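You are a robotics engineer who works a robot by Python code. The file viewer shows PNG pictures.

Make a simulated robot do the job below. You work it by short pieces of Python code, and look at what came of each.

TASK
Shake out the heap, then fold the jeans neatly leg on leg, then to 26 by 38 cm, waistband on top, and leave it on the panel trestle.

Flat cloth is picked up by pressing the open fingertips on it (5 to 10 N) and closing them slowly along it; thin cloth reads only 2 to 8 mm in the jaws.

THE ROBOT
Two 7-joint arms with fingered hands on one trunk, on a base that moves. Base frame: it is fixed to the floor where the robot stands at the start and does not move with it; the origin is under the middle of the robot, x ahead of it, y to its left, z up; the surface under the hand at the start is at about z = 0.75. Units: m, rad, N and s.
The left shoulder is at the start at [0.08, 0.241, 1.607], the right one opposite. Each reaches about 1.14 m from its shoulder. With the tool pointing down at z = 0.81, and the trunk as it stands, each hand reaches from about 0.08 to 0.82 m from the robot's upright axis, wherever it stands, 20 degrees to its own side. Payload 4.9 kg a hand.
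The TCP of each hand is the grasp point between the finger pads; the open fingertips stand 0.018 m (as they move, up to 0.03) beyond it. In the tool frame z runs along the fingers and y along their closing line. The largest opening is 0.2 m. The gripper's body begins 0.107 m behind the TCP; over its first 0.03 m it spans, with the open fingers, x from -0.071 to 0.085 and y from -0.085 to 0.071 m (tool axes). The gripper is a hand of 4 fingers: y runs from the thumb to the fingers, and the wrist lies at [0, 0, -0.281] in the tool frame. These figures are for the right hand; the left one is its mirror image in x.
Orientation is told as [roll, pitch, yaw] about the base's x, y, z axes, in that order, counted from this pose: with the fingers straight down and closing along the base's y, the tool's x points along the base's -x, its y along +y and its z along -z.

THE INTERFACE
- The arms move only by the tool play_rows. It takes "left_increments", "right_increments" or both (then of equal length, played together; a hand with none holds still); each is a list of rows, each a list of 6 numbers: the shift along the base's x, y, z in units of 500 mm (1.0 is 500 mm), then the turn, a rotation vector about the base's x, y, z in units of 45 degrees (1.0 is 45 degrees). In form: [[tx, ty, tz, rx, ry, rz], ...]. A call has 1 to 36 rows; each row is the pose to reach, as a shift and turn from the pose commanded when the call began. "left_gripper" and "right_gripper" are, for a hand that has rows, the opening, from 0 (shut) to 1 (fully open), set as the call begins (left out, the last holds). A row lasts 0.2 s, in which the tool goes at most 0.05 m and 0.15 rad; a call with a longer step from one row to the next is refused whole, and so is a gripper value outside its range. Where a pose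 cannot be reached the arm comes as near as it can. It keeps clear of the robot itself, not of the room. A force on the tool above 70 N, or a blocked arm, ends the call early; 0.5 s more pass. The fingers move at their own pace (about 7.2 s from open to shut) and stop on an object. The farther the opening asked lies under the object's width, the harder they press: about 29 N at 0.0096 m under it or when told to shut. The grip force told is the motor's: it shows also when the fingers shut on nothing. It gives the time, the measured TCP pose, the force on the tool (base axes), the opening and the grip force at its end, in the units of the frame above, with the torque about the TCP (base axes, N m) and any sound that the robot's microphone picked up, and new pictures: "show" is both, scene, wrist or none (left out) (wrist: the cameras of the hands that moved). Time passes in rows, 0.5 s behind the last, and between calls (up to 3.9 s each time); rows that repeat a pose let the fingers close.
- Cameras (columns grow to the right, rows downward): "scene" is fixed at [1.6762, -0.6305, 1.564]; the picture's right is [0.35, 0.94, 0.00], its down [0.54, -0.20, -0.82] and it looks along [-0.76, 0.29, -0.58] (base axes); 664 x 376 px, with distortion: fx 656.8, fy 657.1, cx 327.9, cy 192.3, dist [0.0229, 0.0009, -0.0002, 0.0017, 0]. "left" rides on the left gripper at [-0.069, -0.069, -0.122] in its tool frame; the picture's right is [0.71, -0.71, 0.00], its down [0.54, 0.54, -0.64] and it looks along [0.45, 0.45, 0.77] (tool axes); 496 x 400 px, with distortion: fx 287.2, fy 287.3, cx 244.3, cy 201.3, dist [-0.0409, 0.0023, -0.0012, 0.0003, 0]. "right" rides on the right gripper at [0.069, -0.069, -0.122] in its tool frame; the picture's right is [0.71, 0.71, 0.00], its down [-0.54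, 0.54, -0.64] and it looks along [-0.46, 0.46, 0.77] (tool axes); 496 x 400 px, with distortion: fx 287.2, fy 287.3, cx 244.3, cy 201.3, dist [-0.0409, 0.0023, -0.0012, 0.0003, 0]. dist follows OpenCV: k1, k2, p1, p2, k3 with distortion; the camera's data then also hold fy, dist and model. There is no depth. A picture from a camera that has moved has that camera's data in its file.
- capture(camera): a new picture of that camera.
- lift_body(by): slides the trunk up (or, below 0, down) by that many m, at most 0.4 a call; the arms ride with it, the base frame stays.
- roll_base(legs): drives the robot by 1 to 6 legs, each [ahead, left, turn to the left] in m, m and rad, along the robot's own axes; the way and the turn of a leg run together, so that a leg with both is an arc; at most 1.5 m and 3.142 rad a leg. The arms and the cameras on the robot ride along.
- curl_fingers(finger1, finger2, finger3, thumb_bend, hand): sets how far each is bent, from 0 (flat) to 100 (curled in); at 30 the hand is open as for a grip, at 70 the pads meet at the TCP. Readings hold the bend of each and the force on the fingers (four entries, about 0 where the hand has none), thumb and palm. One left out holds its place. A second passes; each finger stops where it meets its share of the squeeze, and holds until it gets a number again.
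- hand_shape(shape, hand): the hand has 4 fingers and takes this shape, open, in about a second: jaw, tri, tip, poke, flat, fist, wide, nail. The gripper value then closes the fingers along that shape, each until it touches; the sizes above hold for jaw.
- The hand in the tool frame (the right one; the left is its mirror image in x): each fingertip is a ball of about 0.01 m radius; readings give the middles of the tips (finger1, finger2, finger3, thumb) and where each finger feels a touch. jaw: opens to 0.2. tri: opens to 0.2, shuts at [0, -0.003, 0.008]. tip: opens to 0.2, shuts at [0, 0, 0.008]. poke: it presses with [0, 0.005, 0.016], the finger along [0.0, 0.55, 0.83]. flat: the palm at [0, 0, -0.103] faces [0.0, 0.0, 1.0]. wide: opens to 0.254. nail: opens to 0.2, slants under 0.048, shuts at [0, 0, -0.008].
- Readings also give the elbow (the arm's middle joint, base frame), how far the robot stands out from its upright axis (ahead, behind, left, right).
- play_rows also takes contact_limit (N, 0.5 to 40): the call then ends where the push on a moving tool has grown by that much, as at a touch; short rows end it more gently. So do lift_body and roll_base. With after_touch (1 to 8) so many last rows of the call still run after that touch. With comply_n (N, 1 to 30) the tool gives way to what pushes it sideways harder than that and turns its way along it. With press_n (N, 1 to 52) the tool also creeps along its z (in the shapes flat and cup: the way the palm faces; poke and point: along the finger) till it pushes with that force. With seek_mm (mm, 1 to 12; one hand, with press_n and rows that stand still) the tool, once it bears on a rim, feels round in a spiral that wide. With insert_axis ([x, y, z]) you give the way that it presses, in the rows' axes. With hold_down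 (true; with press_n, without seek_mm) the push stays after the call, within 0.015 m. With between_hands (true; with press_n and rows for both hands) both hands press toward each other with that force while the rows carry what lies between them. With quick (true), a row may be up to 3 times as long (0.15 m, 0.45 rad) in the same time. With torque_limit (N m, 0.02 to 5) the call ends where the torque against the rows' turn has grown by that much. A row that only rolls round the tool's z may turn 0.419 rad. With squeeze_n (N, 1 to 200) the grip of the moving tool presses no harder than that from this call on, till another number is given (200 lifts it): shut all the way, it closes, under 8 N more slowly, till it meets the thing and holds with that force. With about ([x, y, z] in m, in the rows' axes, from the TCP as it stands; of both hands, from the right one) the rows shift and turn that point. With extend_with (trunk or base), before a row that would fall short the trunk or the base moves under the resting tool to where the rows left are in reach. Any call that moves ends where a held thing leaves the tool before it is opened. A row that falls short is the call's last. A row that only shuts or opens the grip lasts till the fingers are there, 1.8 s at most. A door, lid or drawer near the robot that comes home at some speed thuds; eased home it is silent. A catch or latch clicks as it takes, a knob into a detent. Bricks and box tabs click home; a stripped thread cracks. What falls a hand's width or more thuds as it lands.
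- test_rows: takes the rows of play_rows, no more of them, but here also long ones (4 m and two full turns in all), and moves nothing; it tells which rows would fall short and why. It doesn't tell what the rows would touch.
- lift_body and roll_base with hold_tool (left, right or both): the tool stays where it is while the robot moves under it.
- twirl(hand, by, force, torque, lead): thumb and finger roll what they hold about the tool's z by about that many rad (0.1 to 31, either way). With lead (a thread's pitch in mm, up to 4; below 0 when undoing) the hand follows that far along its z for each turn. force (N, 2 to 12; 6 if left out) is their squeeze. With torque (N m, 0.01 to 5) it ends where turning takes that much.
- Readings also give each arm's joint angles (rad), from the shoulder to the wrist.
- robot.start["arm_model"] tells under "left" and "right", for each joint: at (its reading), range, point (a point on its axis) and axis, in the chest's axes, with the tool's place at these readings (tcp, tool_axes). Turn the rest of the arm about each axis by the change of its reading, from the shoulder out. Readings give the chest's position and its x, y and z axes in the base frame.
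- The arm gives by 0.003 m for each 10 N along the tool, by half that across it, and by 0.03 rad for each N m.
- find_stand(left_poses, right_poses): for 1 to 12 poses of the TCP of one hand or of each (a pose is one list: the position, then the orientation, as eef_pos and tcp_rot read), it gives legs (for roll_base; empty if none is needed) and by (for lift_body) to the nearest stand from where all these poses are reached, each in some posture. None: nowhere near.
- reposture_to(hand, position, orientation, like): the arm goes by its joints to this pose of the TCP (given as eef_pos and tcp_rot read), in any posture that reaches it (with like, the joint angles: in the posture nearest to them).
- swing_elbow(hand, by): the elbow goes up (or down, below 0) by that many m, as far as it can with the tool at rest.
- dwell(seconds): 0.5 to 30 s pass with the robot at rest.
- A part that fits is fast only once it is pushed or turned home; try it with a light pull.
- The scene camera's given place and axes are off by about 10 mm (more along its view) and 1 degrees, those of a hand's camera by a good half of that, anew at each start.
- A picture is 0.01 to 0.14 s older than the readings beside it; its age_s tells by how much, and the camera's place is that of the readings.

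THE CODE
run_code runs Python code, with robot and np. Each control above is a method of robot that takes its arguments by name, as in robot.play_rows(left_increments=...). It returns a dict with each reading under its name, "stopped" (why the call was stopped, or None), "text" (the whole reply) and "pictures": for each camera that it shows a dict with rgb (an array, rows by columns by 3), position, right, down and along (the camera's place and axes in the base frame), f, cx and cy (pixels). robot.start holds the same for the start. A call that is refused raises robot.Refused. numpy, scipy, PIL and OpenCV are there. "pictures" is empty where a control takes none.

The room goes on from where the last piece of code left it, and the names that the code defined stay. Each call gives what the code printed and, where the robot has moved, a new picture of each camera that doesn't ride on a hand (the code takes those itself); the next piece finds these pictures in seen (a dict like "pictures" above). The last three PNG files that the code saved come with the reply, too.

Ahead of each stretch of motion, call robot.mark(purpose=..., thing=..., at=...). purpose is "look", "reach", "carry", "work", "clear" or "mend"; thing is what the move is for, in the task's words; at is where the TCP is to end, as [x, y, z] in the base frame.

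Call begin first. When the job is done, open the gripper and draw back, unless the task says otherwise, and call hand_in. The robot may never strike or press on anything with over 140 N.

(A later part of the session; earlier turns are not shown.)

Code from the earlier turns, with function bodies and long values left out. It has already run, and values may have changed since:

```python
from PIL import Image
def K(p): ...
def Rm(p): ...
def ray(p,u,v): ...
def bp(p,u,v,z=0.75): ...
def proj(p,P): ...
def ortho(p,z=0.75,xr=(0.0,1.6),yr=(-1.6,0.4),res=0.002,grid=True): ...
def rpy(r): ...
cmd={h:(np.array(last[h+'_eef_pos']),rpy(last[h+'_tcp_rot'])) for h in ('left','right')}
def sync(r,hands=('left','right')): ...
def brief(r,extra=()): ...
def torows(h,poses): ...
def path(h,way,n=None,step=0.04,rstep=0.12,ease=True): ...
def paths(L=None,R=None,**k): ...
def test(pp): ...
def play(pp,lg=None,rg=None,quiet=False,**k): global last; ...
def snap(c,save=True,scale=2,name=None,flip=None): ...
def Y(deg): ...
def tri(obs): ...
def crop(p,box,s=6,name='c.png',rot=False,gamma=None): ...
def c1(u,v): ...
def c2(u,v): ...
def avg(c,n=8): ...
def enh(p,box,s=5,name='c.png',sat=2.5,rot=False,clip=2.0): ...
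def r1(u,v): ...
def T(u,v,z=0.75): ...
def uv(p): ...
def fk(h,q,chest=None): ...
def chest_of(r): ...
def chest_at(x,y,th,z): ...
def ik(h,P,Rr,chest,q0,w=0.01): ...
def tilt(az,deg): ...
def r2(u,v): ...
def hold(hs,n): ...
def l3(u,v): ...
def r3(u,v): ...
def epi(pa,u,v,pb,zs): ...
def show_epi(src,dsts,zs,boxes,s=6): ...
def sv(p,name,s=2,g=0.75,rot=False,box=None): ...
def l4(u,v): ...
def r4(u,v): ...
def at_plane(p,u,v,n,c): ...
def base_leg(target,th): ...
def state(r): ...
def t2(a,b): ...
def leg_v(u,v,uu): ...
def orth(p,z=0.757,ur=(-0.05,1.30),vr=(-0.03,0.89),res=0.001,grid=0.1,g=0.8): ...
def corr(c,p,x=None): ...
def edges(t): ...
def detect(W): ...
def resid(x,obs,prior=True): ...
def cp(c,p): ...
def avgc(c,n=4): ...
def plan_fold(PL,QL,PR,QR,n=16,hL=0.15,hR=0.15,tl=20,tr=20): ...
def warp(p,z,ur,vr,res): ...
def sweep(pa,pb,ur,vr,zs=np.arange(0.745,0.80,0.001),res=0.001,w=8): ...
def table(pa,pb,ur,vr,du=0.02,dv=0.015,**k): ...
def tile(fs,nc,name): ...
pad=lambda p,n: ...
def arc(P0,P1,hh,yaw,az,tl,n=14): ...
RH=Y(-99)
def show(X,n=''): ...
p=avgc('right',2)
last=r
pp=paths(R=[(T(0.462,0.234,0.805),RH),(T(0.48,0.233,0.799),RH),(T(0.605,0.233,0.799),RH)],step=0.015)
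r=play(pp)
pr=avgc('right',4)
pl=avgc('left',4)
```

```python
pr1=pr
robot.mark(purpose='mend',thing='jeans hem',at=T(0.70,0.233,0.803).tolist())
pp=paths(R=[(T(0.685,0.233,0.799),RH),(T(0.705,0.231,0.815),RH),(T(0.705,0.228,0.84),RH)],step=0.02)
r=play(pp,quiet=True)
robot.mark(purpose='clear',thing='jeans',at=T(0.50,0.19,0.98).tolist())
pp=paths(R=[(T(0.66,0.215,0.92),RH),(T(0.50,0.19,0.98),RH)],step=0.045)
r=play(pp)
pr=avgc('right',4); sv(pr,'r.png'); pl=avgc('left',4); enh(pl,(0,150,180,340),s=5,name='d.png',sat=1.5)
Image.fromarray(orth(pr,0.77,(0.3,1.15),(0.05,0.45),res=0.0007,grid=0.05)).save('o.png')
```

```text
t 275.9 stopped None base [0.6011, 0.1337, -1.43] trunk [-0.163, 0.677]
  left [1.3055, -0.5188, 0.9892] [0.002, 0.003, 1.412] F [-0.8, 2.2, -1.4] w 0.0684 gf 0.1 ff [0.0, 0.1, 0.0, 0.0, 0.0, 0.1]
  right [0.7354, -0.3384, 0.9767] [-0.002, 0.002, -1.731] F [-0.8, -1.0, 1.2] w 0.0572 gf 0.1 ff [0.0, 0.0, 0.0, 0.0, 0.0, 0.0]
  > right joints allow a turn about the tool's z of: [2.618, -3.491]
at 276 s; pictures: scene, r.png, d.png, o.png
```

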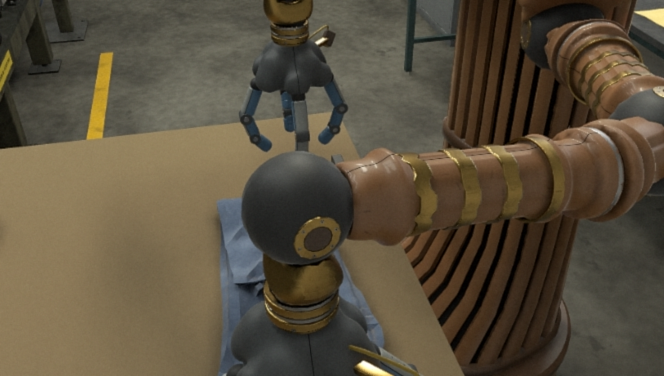

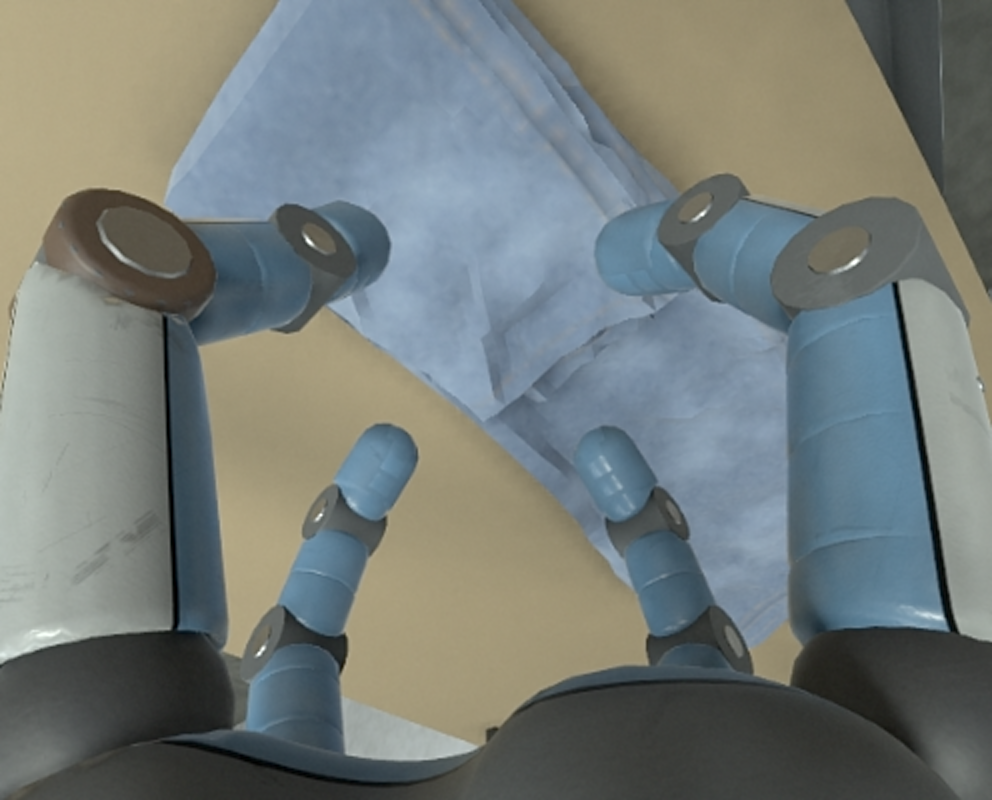

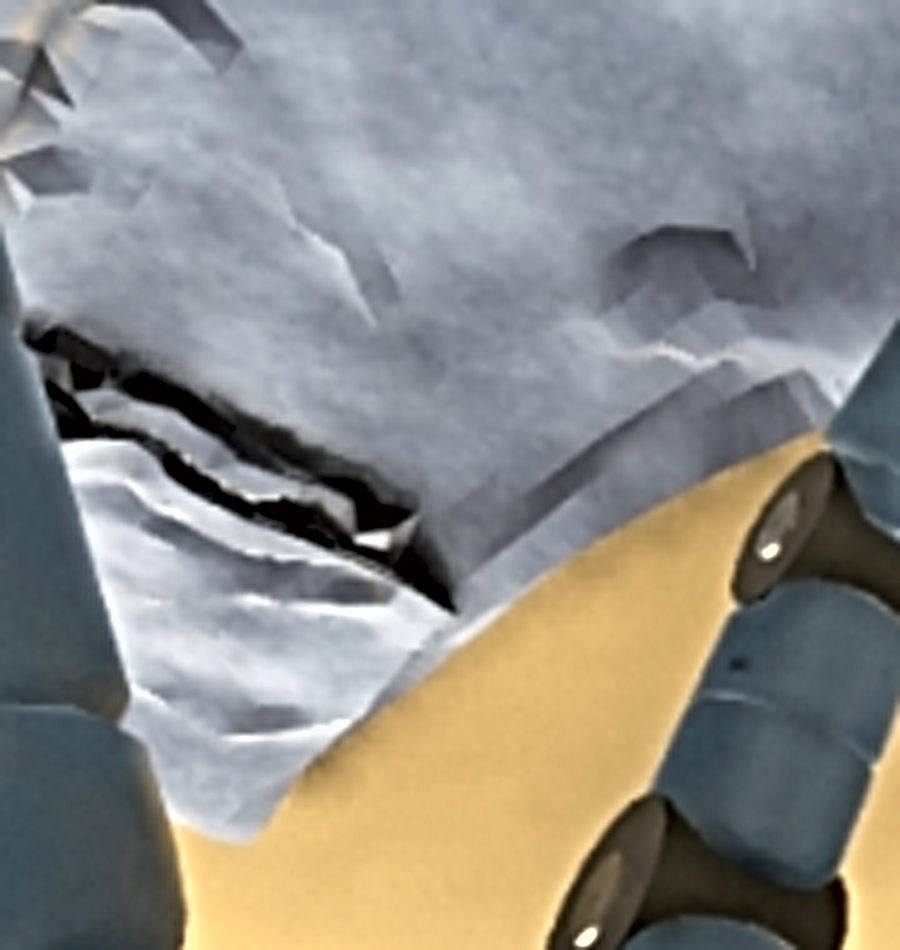

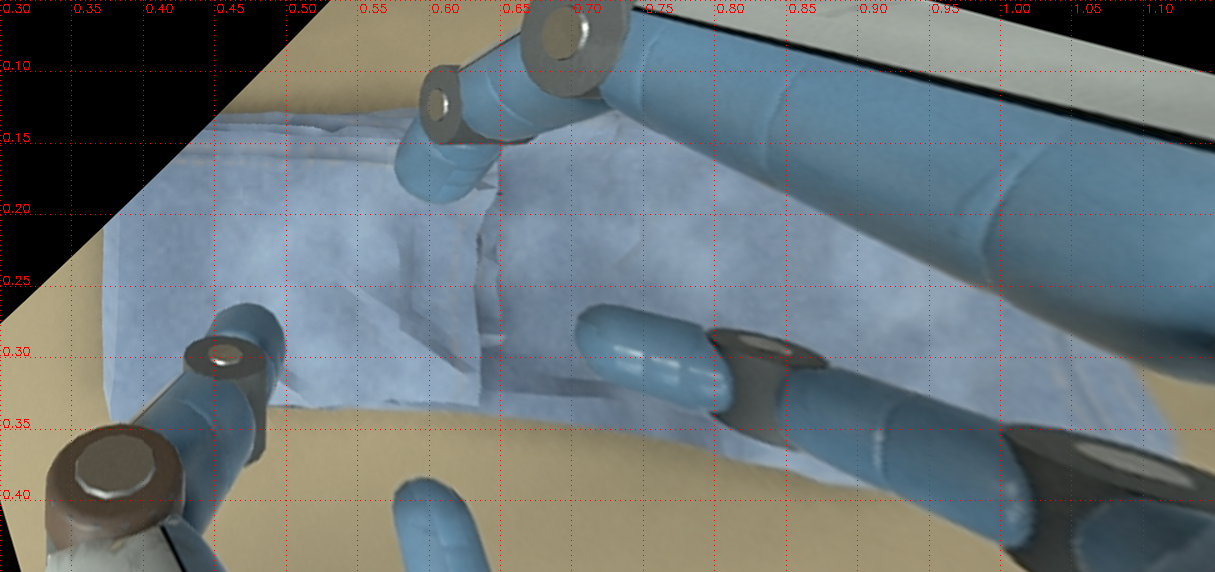

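```python
pr2=pr; pl0=pl
enh(pl,(20,0,330,200),s=4,name='c.png',sat=2)
Image.fromarray(orth(pl,0.765,(0.6,1.2),(0.05,0.45),res=0.0005,grid=0.05)).save('o.png')
print(uv(np.array(pl['position'])),pl['position'][2])
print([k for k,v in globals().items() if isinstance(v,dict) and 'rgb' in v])
```

```text
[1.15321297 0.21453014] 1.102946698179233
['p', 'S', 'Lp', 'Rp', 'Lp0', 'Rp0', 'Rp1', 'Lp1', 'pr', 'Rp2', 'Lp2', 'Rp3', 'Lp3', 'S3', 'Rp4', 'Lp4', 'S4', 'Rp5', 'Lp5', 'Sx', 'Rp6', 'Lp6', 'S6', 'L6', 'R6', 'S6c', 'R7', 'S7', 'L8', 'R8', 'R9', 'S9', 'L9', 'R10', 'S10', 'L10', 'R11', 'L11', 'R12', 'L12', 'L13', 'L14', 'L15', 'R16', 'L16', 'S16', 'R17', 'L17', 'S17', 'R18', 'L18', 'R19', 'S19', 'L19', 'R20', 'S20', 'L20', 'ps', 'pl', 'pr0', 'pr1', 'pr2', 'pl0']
at 276 s; pictures: c.png, o.png
```

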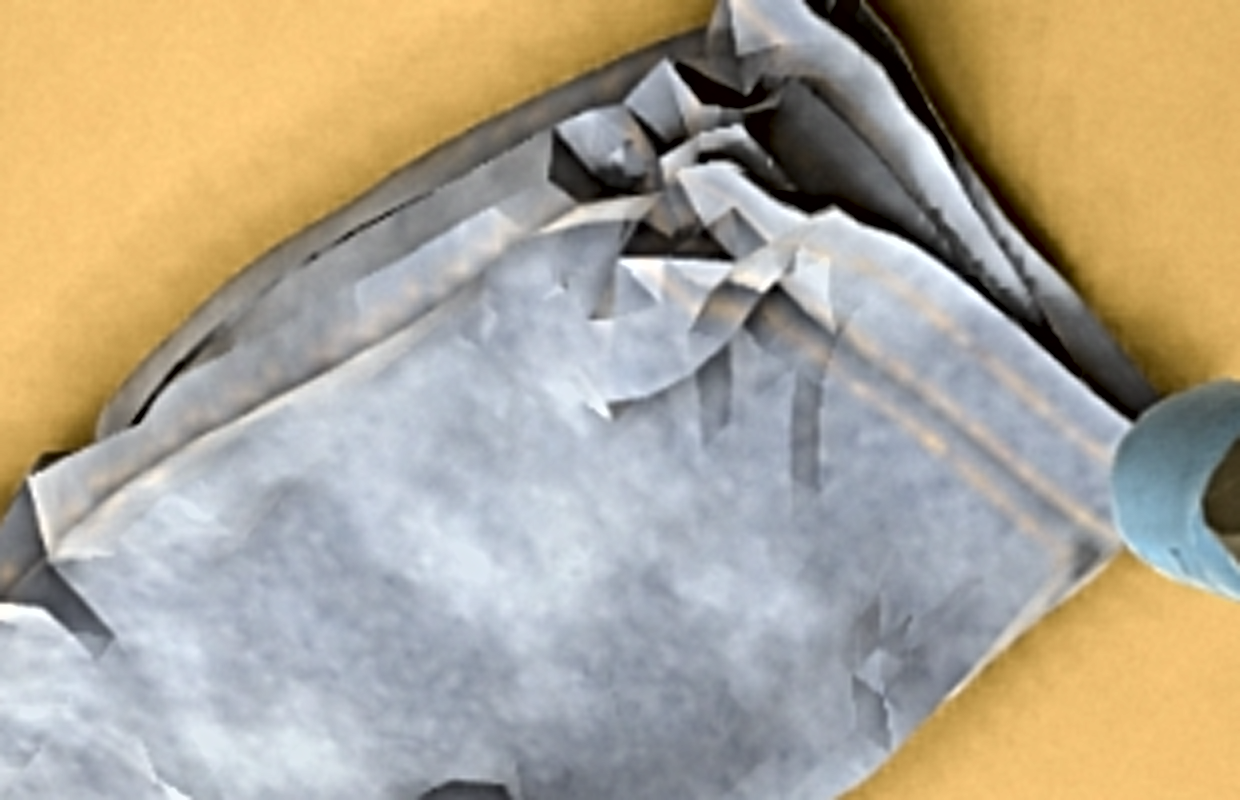

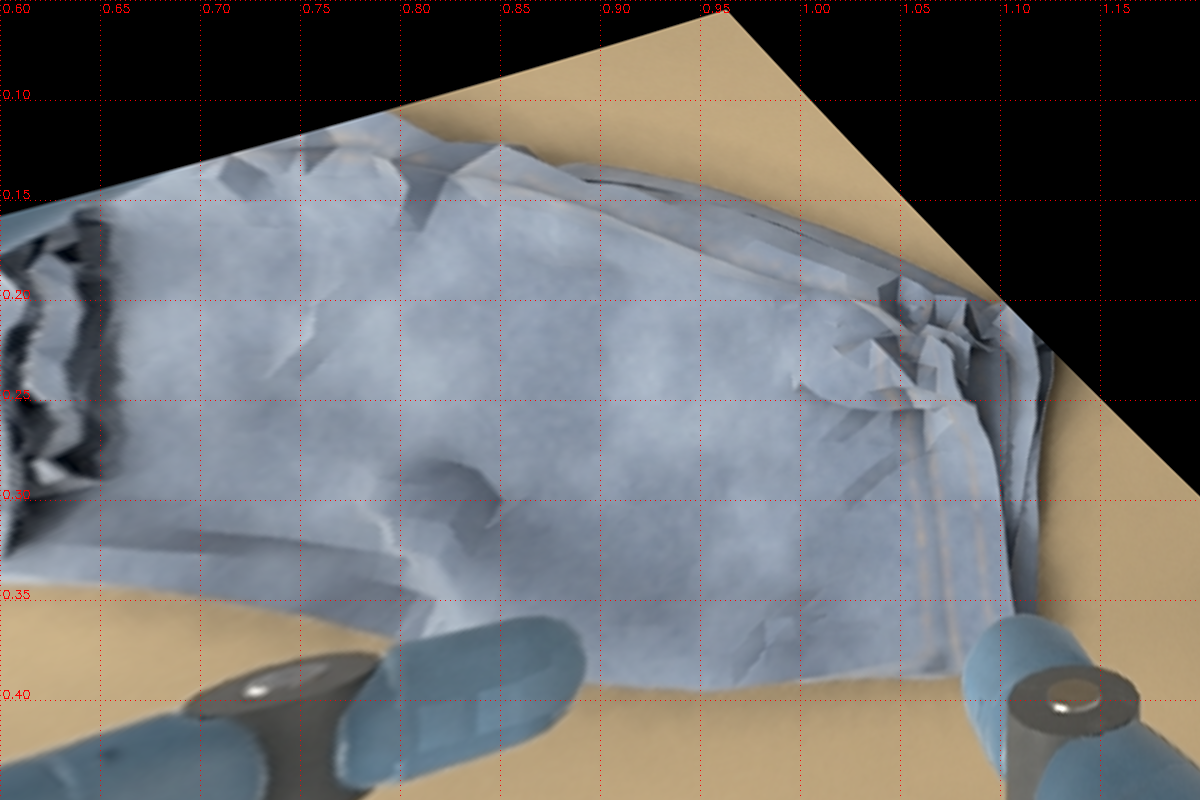

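```python
LH=Y(-279)
save=dict(cmd)
way=[(T(1.062,0.305,0.86),LH),(T(1.062,0.305,0.785),LH),(T(1.04,0.304,0.84),LH),(T(0.93,0.297,0.96),tilt(-9,8)*LH),(T(0.76,0.287,1.03),tilt(-9,20)*LH),(T(0.60,0.277,0.98),tilt(-9,32)*LH),(T(0.50,0.271,0.87),tilt(-9,40)*LH),(T(0.47,0.269,0.815),tilt(-9,40)*LH)]
pp=paths(L=way,R=[(T(0.12,0.20,1.0),RH)],step=0.045); n=len(pp['left']); print(n)
pp['right']=pad(path('right',[(T(0.12,0.20,1.0),RH)],step=0.045),n)
test(pp)
```

```text
24
every row is in reach
left fingertips at the last pose, as now bent (base frame): [[0.71, -0.267, 0.824], [0.665, -0.407, 0.779], [0.664, -0.553, 0.824], [0.734, -0.417, 0.837]]
right fingertips at the last pose, as now bent (base frame): [[0.367, -0.239, 0.989], [0.41, -0.297, 0.989], [0.351, -0.338, 0.989], [0.307, -0.28, 0.989]]
at 276 s; pictures: scene
```

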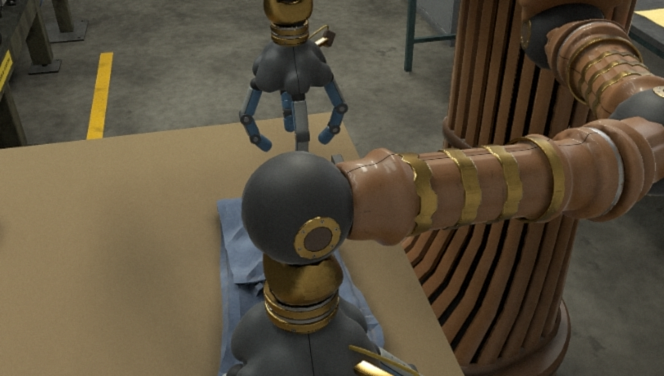

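```python
robot.mark(purpose='reach',thing='jeans waistband',at=T(1.062,0.305,0.835).tolist())
pp=paths(L=[(T(1.062,0.305,0.835),LH)],R=[(T(0.12,0.20,1.0),RH)],step=0.045)
r=play(pp,lg=0.26)
pl=avgc('left',4); pl1=pl; sv(pl,'l.png'); pr=avgc('right',4); sv(pr,'r.png'); ps=avgc('scene',4)
Image.fromarray(orth(pl,0.765,(0.9,1.2),(0.15,0.45),res=0.0004,grid=0.05)).save('o.png')
print(r['left_fingertips'])
table(pl0,pl1,(0.96,1.12),(0.21,0.375))
```

```text
t 279.0 stopped None base [0.6011, 0.1337, -1.43] trunk [-0.163, 0.677]
  left [1.2731, -0.5392, 0.8354] [0.002, 0.003, 1.412] F [0.4, -0.2, -0.9] w 0.0504 gf 0.0 ff [0.1, 0.1, 0.0, 0.1, 0.0, 0.0]
  right [0.358, -0.2882, 0.9967] [-0.002, 0.002, -1.731] F [0.3, 0.1, 0.3] w 0.0572 gf 0.1 ff [0.0, 0.0, 0.0, 0.0, 0.0, 0.1]
  > left joints allow a turn about the tool's z of: [1.222, -4.712]
  > right joints allow a turn about the tool's z of: [3.316, -2.967]
[[-0.1456, -0.0002, -0.0129], [0.0007, 0.0352, 0.0075], [0.1463, 0.0003, -0.0133], [0.0003, -0.037, 0.0082]]
v\u      0.96    0.98    1.00    1.02    1.04    1.06    1.08    1.10    1.12
0.210    9/92    9/84   16/70   26/77   27/81   38/62       -       -       -
0.225    9/95    8/94   15/86   25/81   30/90   35/86       -       -       -
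0.240    9/92    9/91   13/86   23/85   31/91   34/84   40/73       -       -
0.255   10/91    9/90    9/89   12/88   17/81   14/86   31/88   50/73       -
0.270   10/87    8/95    9/92    9/91   13/80    4/92   16/92   35/94       -
0.285    8/95    8/93   10/90   13/94   11/89    4/94    8/93   36/96   17/85
0.300    8/86   10/69    6/84   11/94   -3/90    4/94   -5/90   20/91   16/90
0.315       -       -   -2/58    7/91    7/88    2/87   -5/62    5/74   12/85
0.330       -       -       -    5/82    9/87   18/81       -       -    5/80
0.345       -       -       -   11/80   19/92   21/89   33/57       -   -5/62
0.360       -   23/70   24/72   19/83   21/91   22/90   33/57       -       -
0.375   32/72   32/88   19/72   18/61   26/82   24/76       -       -       -
at 279 s; pictures: scene, l.png, r.png, o.png
```

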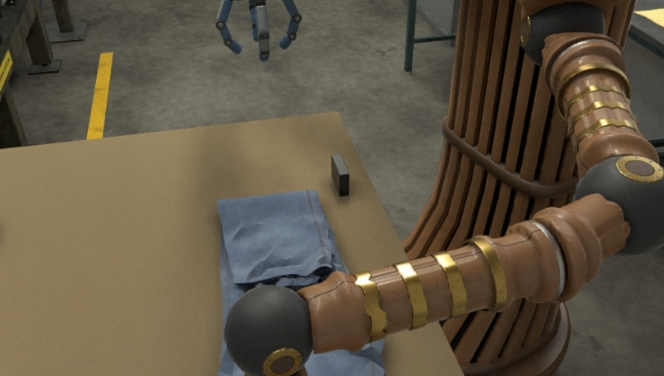

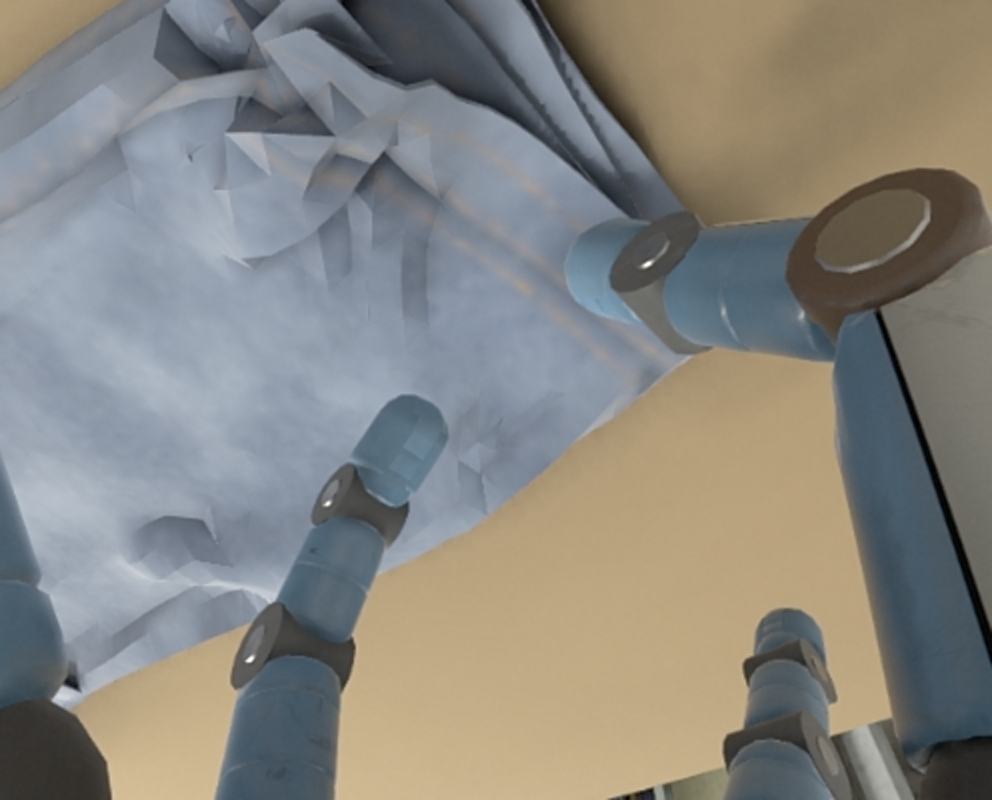

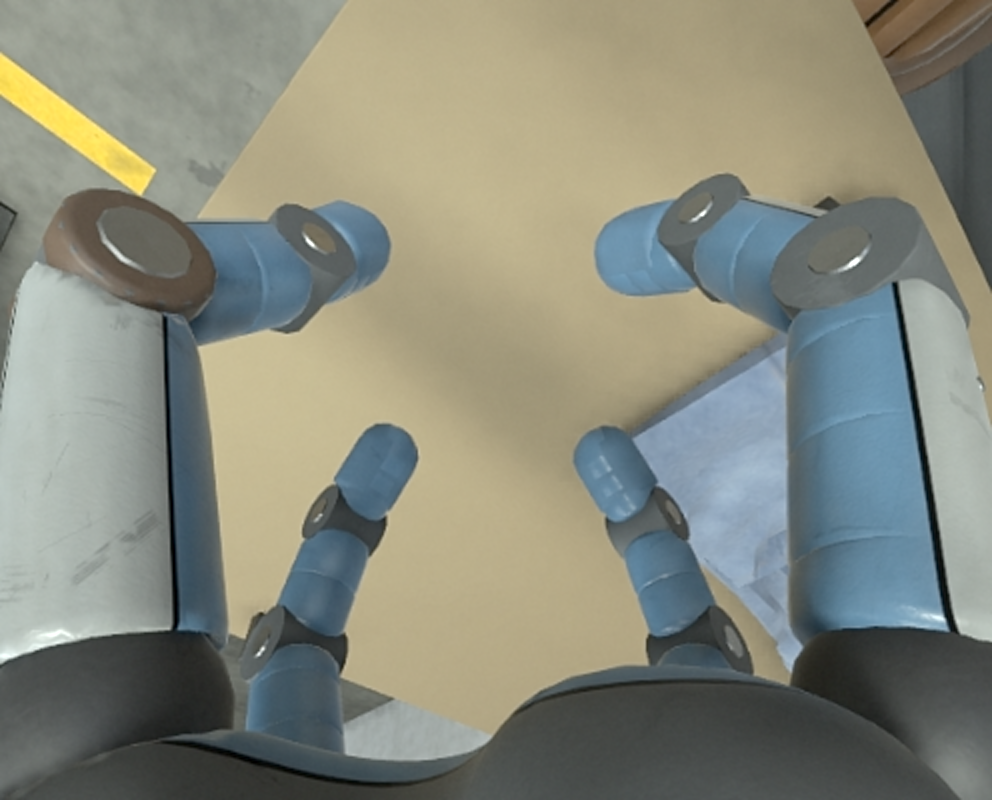

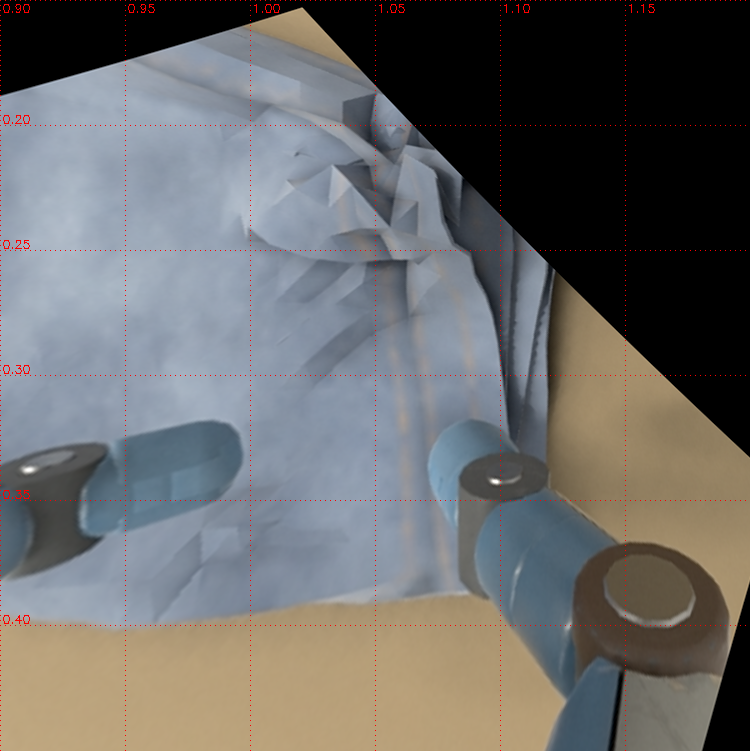

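```python
LH2=Y(-259)
robot.mark(purpose='mend',thing='jeans waist corner',at=T(1.115,0.176,0.785).tolist())
p1=path('left',[(T(0.985,0.297,0.815),Y(-265)),(T(0.962,0.29,0.795),LH2)],step=0.03)
c0=cmd['left']; cmd['left']=p1[-1]
p2=path('left',[(T(0.975,0.28,0.783),LH2),(T(1.045,0.228,0.783),LH2),(T(1.11,0.18,0.784),LH2),(T(1.122,0.176,0.80),LH2)],step=0.015)
cmd['left']=p2[-1]
p3=path('left',[(T(1.118,0.19,0.845),LH2),(T(1.075,0.28,0.865),LH)],step=0.035)
cmd['left']=c0
test({'left':p1+p2}); 
r=play({'left':p1+p2+p3})
pl=avgc('left',4); pl2=pl; sv(pl,'l.png')
Image.fromarray(orth(pl,0.765,(0.9,1.2),(0.15,0.45),res=0.0004,grid=0.05)).save('o.png')
```

```text
every row is in reach
left fingertips at the last pose, as now bent (base frame): [[1.325, -0.278, 0.812], [1.318, -0.428, 0.792], [1.381, -0.565, 0.813], [1.388, -0.414, 0.792]]
t 285.6 stopped None base [0.6011, 0.1337, -1.43] trunk [-0.163, 0.677]
  left [1.2901, -0.5173, 0.8644] [0.002, 0.002, 1.412] F [-0.7, 0.2, -2.1] w 0.0518 gf 0.1 ff [0.1, 0.0, 0.0, 0.0, 0.1, 0.0]
  right [0.3581, -0.2883, 0.9967] [-0.002, 0.002, -1.731] F [-0.2, 0.1, 0.3] w 0.0572 gf 0.0 ff [0.0, 0.1, 0.0, 0.0, 0.1, 0.0]
  > left joints allow a turn about the tool's z of: [1.222, -4.712]
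at 286 s; pictures: scene, l.png, o.png
```

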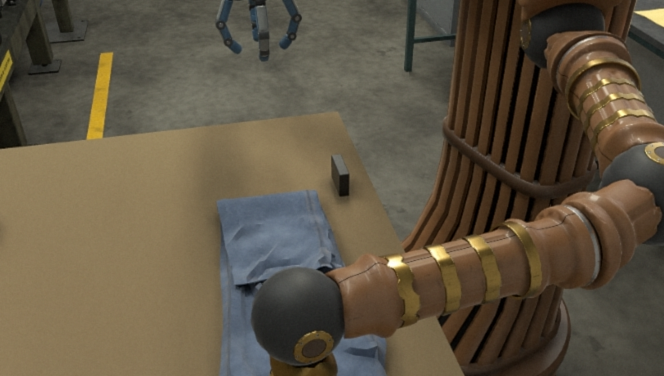

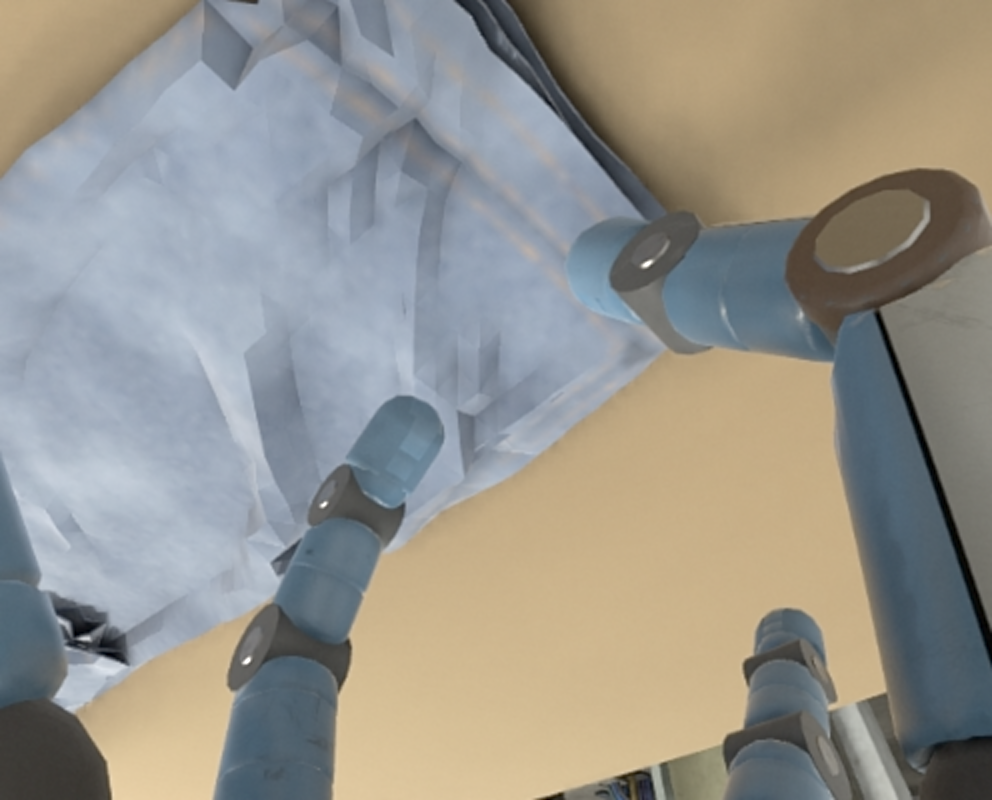

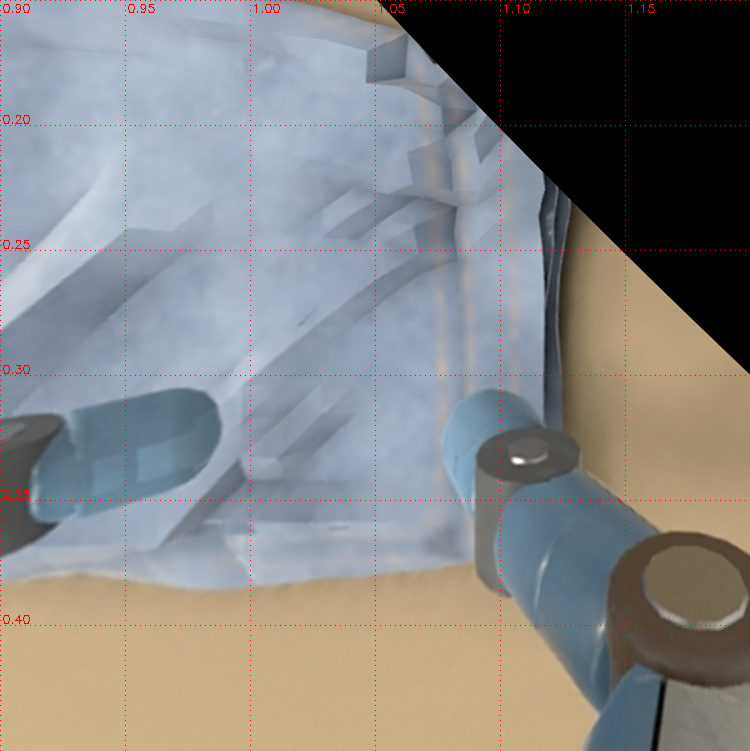

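```python
ps=avgc('scene',4)
Image.fromarray(orth(pl,0.76,(0.55,1.2),(0.05,0.45),res=0.0006,grid=0.05)).save('o.png')
Image.fromarray(orth(ps,0.76,(0.3,0.95),(0.03,0.45),res=0.0006,grid=0.05)).save('o2.png')
sv(ps,'s.png',s=4,box=(190,160,430,376))
```

```text
at 286 s; pictures: o.png, o2.png, s.png
```

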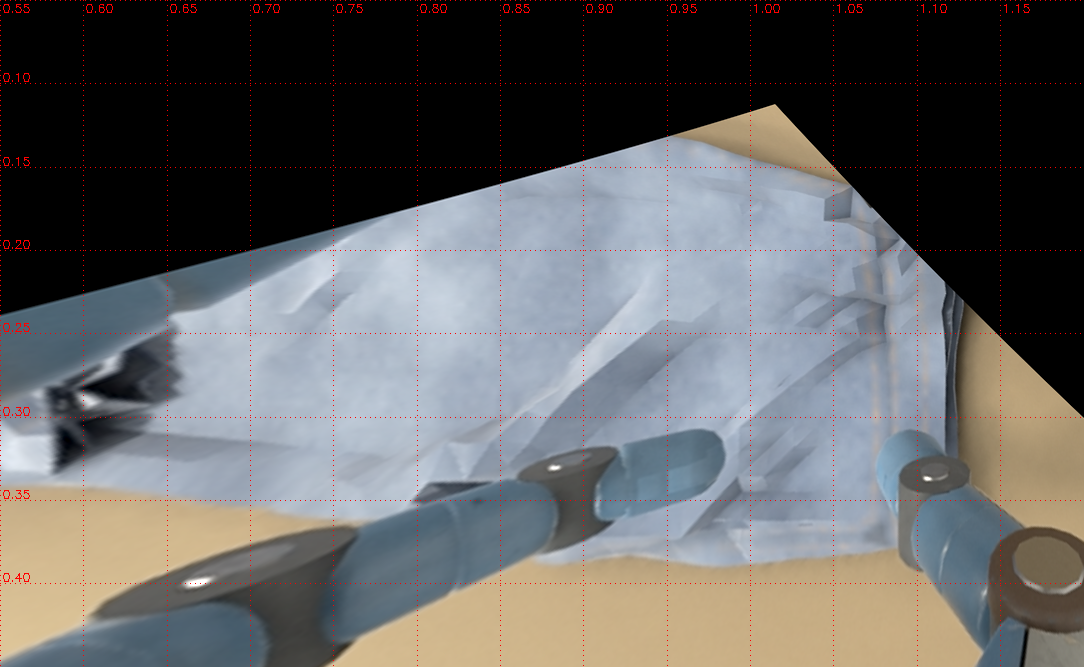

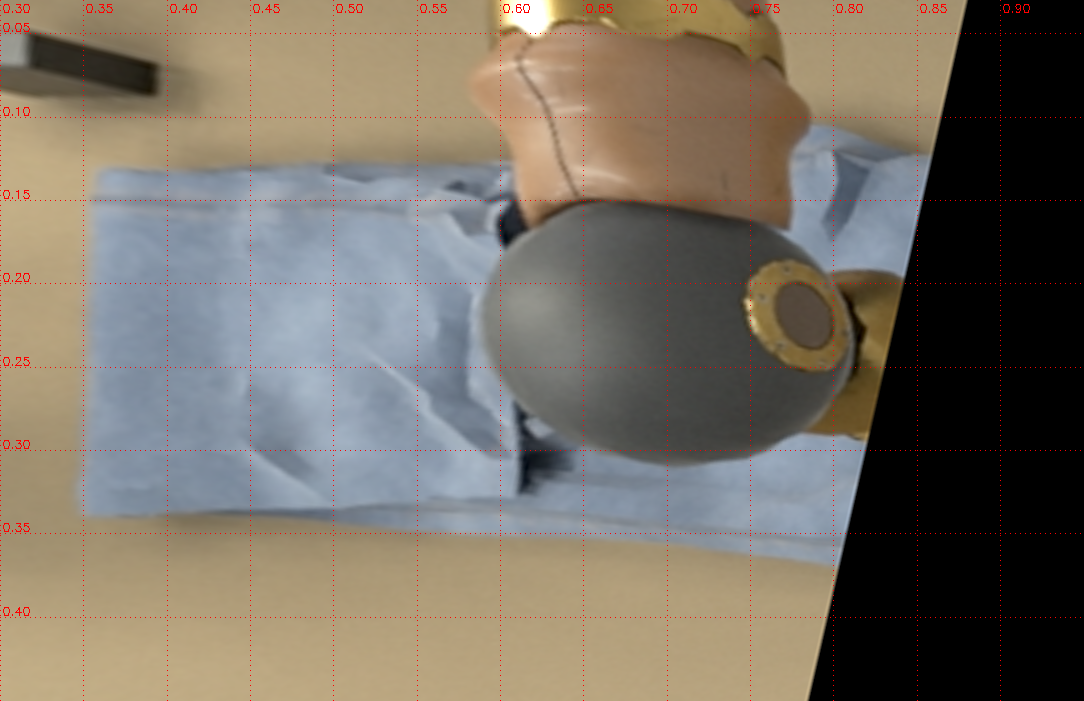

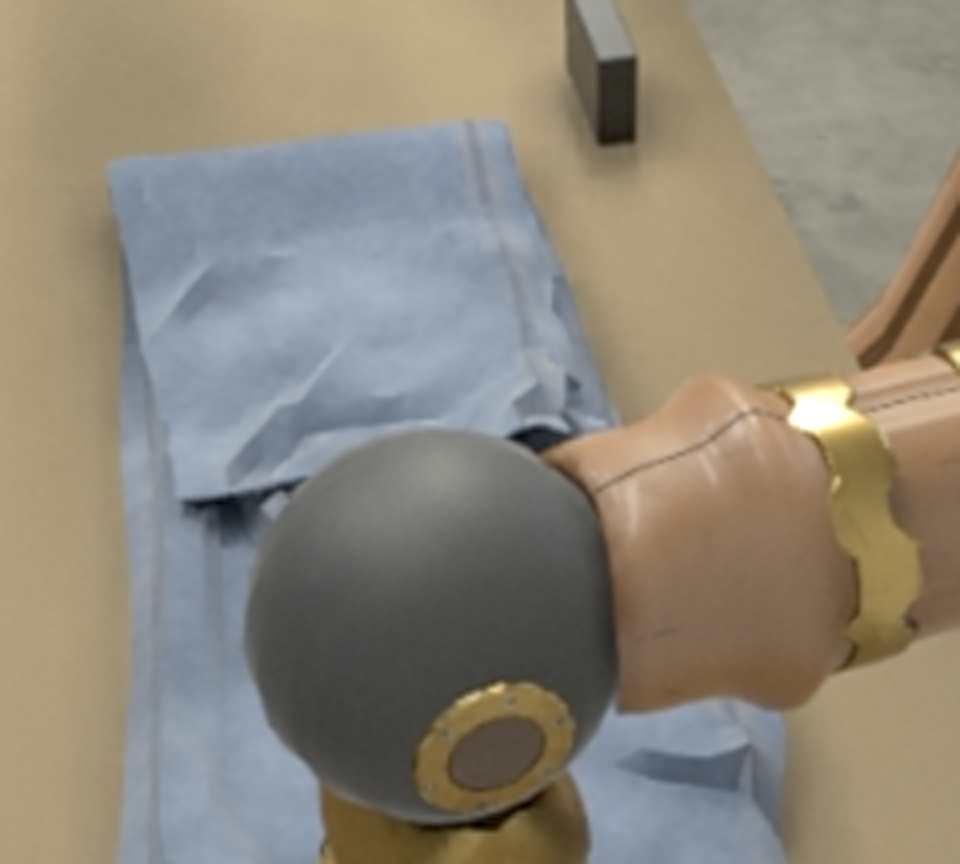

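```python
robot.mark(purpose='reach',thing='jeans waistband',at=T(1.074,0.277,0.775).tolist())
pp=paths(L=[(T(1.074,0.277,0.783),LH)],step=0.025)
r=play(pp,quiet=True)
r=play(hold(['left'],8),press_n=9); print(r['left_fingertips'])
pl3=avgc('left',2); sv(pl3,'l0.png')
r=play(hold(['left'],11),lg=0.0,press_n=8); print(r['left_fingertips'])
pl=avgc('left',4); sv(pl,'l.png')
```

```text
t 289.2 stopped None base [0.6011, 0.1337, -1.43] trunk [-0.163, 0.677]
  left [1.2904, -0.5138, 0.7715] [-0.007, 0.005, 1.412] F [0.1, -1.7, 7.7] w 0.0493 gf 1.6 ff [0.1, 0.0, 0.1, 0.1, 0.1, 0.1]
  right [0.3576, -0.288, 0.9967] [-0.002, 0.002, -1.731] F [0.2, -0.2, 0.5] w 0.0572 gf 0.0 ff [0.0, 0.1, 0.0, 0.1, 0.0, 0.0]
  > left joints allow a turn about the tool's z of: [1.222, -4.712]
[[-0.1285, 0.0001, 0.0001], [-0.0006, 0.0269, 0.0047], [0.1281, -0.0005, 0.0003], [0.0009, -0.0295, 0.0057]]
t 292.5 stopped None base [0.6011, 0.1337, -1.43] trunk [-0.163, 0.677]
  left [1.2891, -0.5139, 0.7727] [-0.002, 0.003, 1.412] F [-2.1, 1.6, 7.6] w 0.0133 gf 29.1 ff [0.0, 0.0, 0.1, 0.0, 0.0, 0.0]
  right [0.3573, -0.288, 0.9967] [-0.002, 0.002, -1.731] F [0.5, 0.1, 0.2] w 0.0572 gf 0.1 ff [0.1, 0.0, 0.0, 0.1, 0.1, 0.0]
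  > left joints allow a turn about the tool's z of: [1.222, -4.712]
[[-0.1151, -0.0002, 0.0061], [-0.0001, 0.0084, 0.0031], [0.1158, -0.0014, 0.0055], [-0.0004, -0.0107, 0.0055]]
at 293 s; pictures: scene, l0.png, l.png
```

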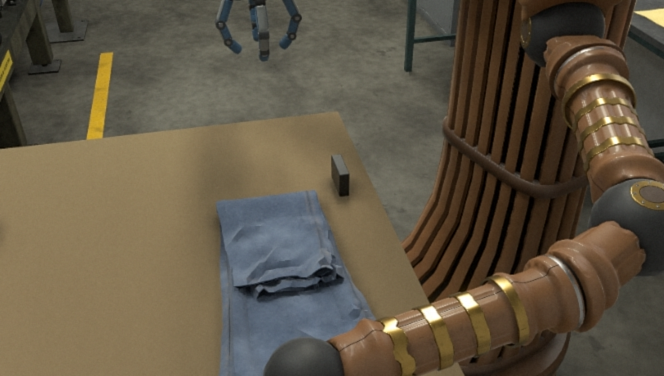

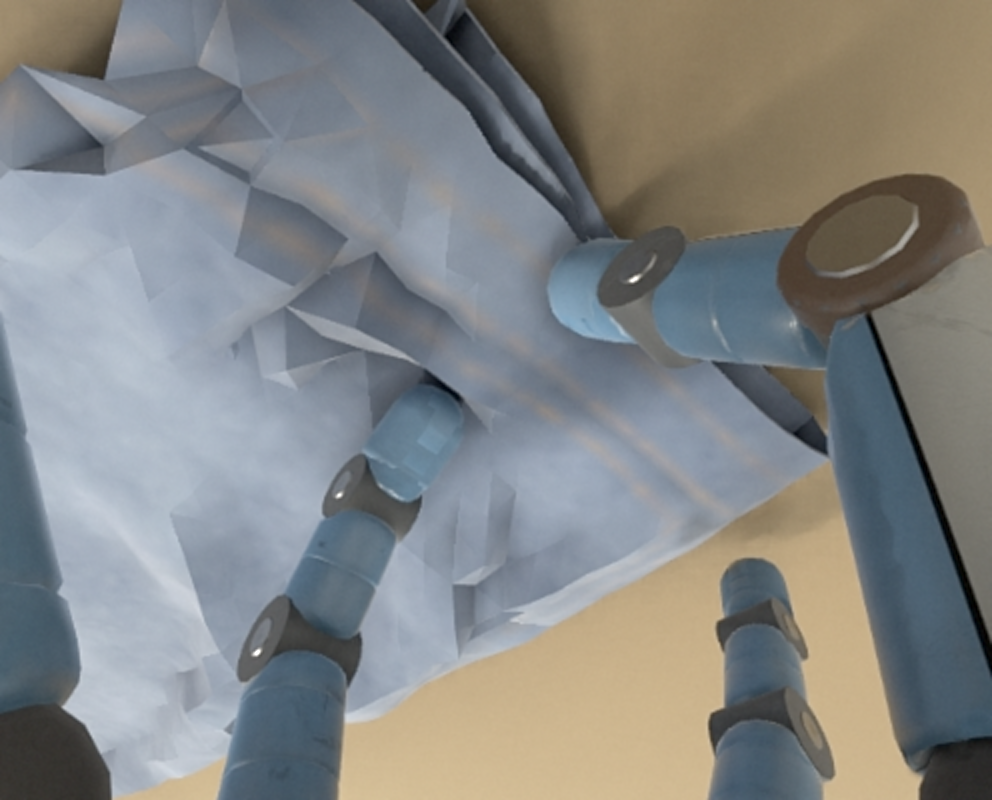

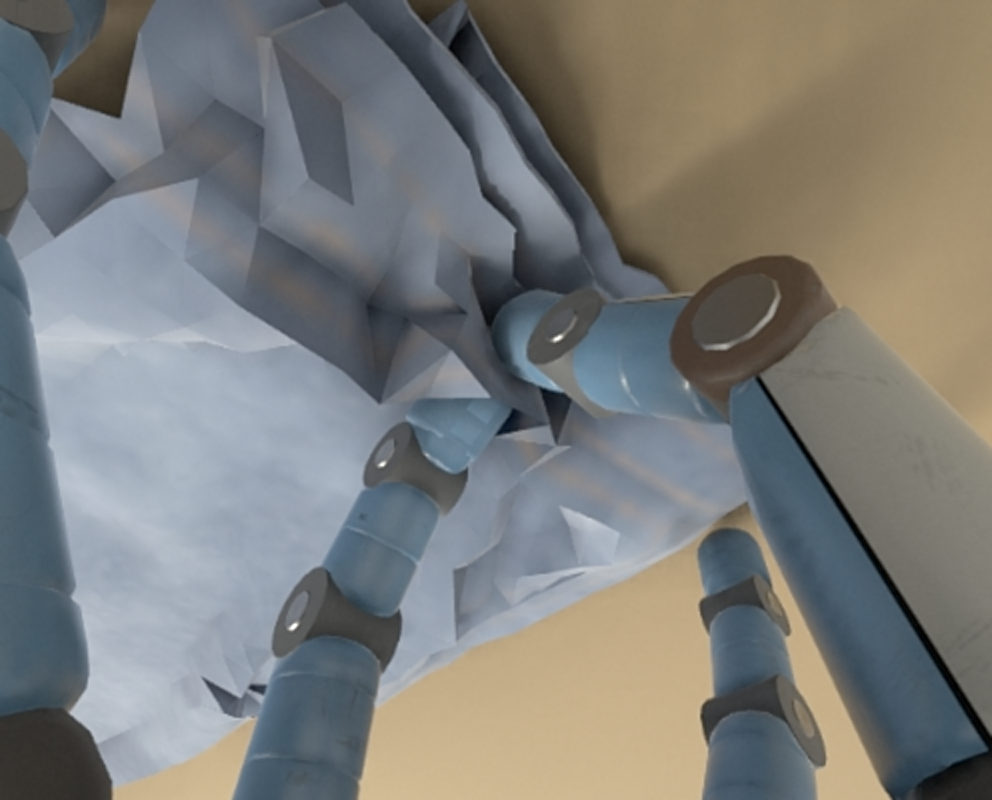

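```python
pl4=pl
robot.mark(purpose='work',thing='jeans waistband',at=T(1.062,0.277,0.825).tolist())
r=play(paths(L=[(T(1.071,0.277,0.795),LH),(T(1.062,0.277,0.825),LH)],step=0.012)); print(r['left_fingertips'])
pl=avgc('left',4); sv(pl,'l.png'); enh(pl,(150,0,420,280),s=4,name='c.png',sat=2)
```

```text
t 294.2 stopped None base [0.6011, 0.1337, -1.43] trunk [-0.163, 0.677]
  left [1.2785, -0.5114, 0.8197] [0.002, 0.002, 1.412] F [-0.6, -0.6, -1.4] w 0.013 gf 28.8 ff [0.0, 0.0, 0.0, 0.0, 0.0, 0.0]
  right [0.358, -0.2883, 0.9967] [-0.002, 0.004, -1.731] F [-1.2, 0.8, -0.3] w 0.0572 gf 0.1 ff [0.0, 0.0, 0.0, 0.0, 0.0, 0.1]
  > left joints allow a turn about the tool's z of: [1.222, -4.712]
[[-0.1151, -0.0002, 0.0061], [-0.0001, 0.0084, 0.0031], [0.1158, -0.0014, 0.0055], [-0.0005, -0.0113, 0.0063]]
at 294 s; pictures: scene, l.png, c.png
```

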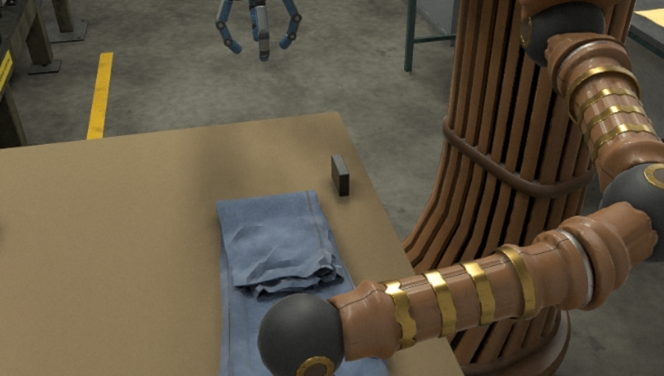

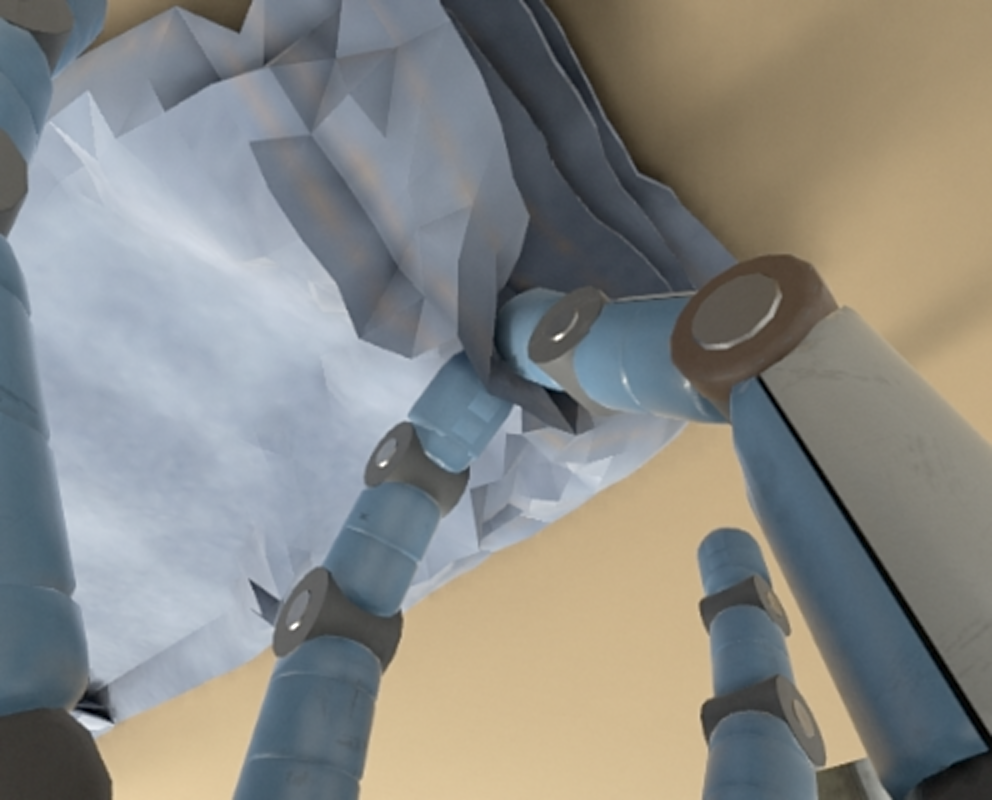

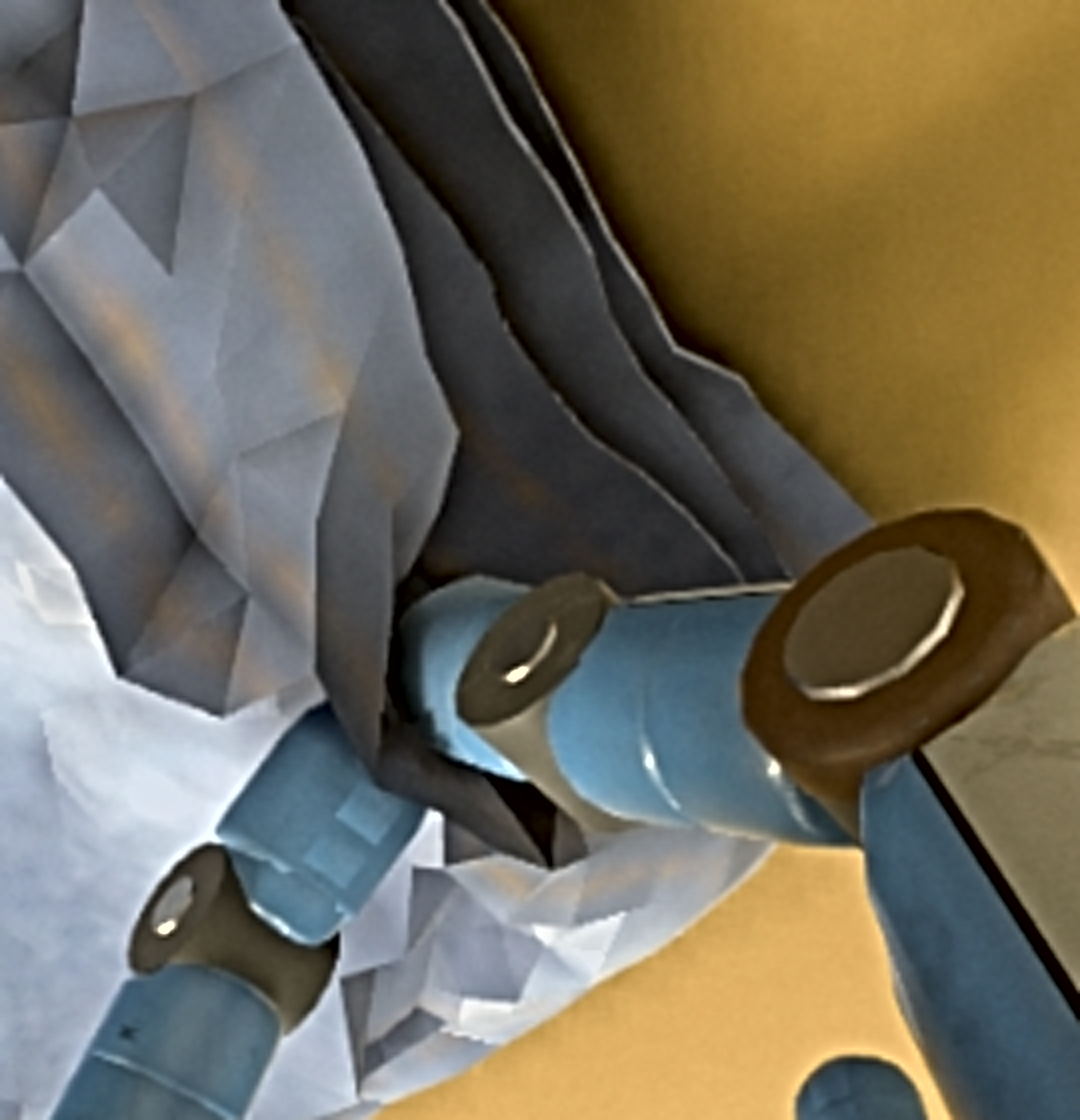

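```python
LT=tilt(171,5)*LH
robot.mark(purpose='mend',thing='jeans waistband',at=T(1.102,0.273,0.80).tolist())
r=play(paths(L=[(T(1.078,0.276,0.79),LT)],n=3),quiet=True)
pp=paths(L=[(T(1.102,0.273,0.80),LT)],n=12)
r=play(pp,lg=0.41); print(r['left_fingertips'])
pl=avgc('left',4); pl5=pl; sv(pl,'l.png')
Image.fromarray(orth(pl,0.76,(0.95,1.2),(0.15,0.42),res=0.0003,grid=0.05)).save('o.png')
```

```text
t 298.1 stopped None base [0.6011, 0.1337, -1.43] trunk [-0.163, 0.677]
  left [1.319, -0.5134, 0.7952] [0.086, 0.0, 1.41] F [-1.1, -1.7, -1.3] w 0.0839 gf 0.0 ff [0.0, 0.0, 0.0, 0.0, 0.0, 0.0]
  right [0.3581, -0.2882, 0.9968] [-0.002, 0.002, -1.731] F [-0.4, 0.4, -0.3] w 0.0572 gf 0.1 ff [0.0, 0.0, 0.0, 0.0, 0.0, 0.0]
  > left joints allow a turn about the tool's z of: [1.047, -4.887]
[[-0.1462, -0.0001, -0.0132], [-0.0003, 0.0509, 0.008], [0.146, 0.0001, -0.013], [-0.0002, -0.0516, 0.0081]]
at 298 s; pictures: scene, l.png, o.png
```

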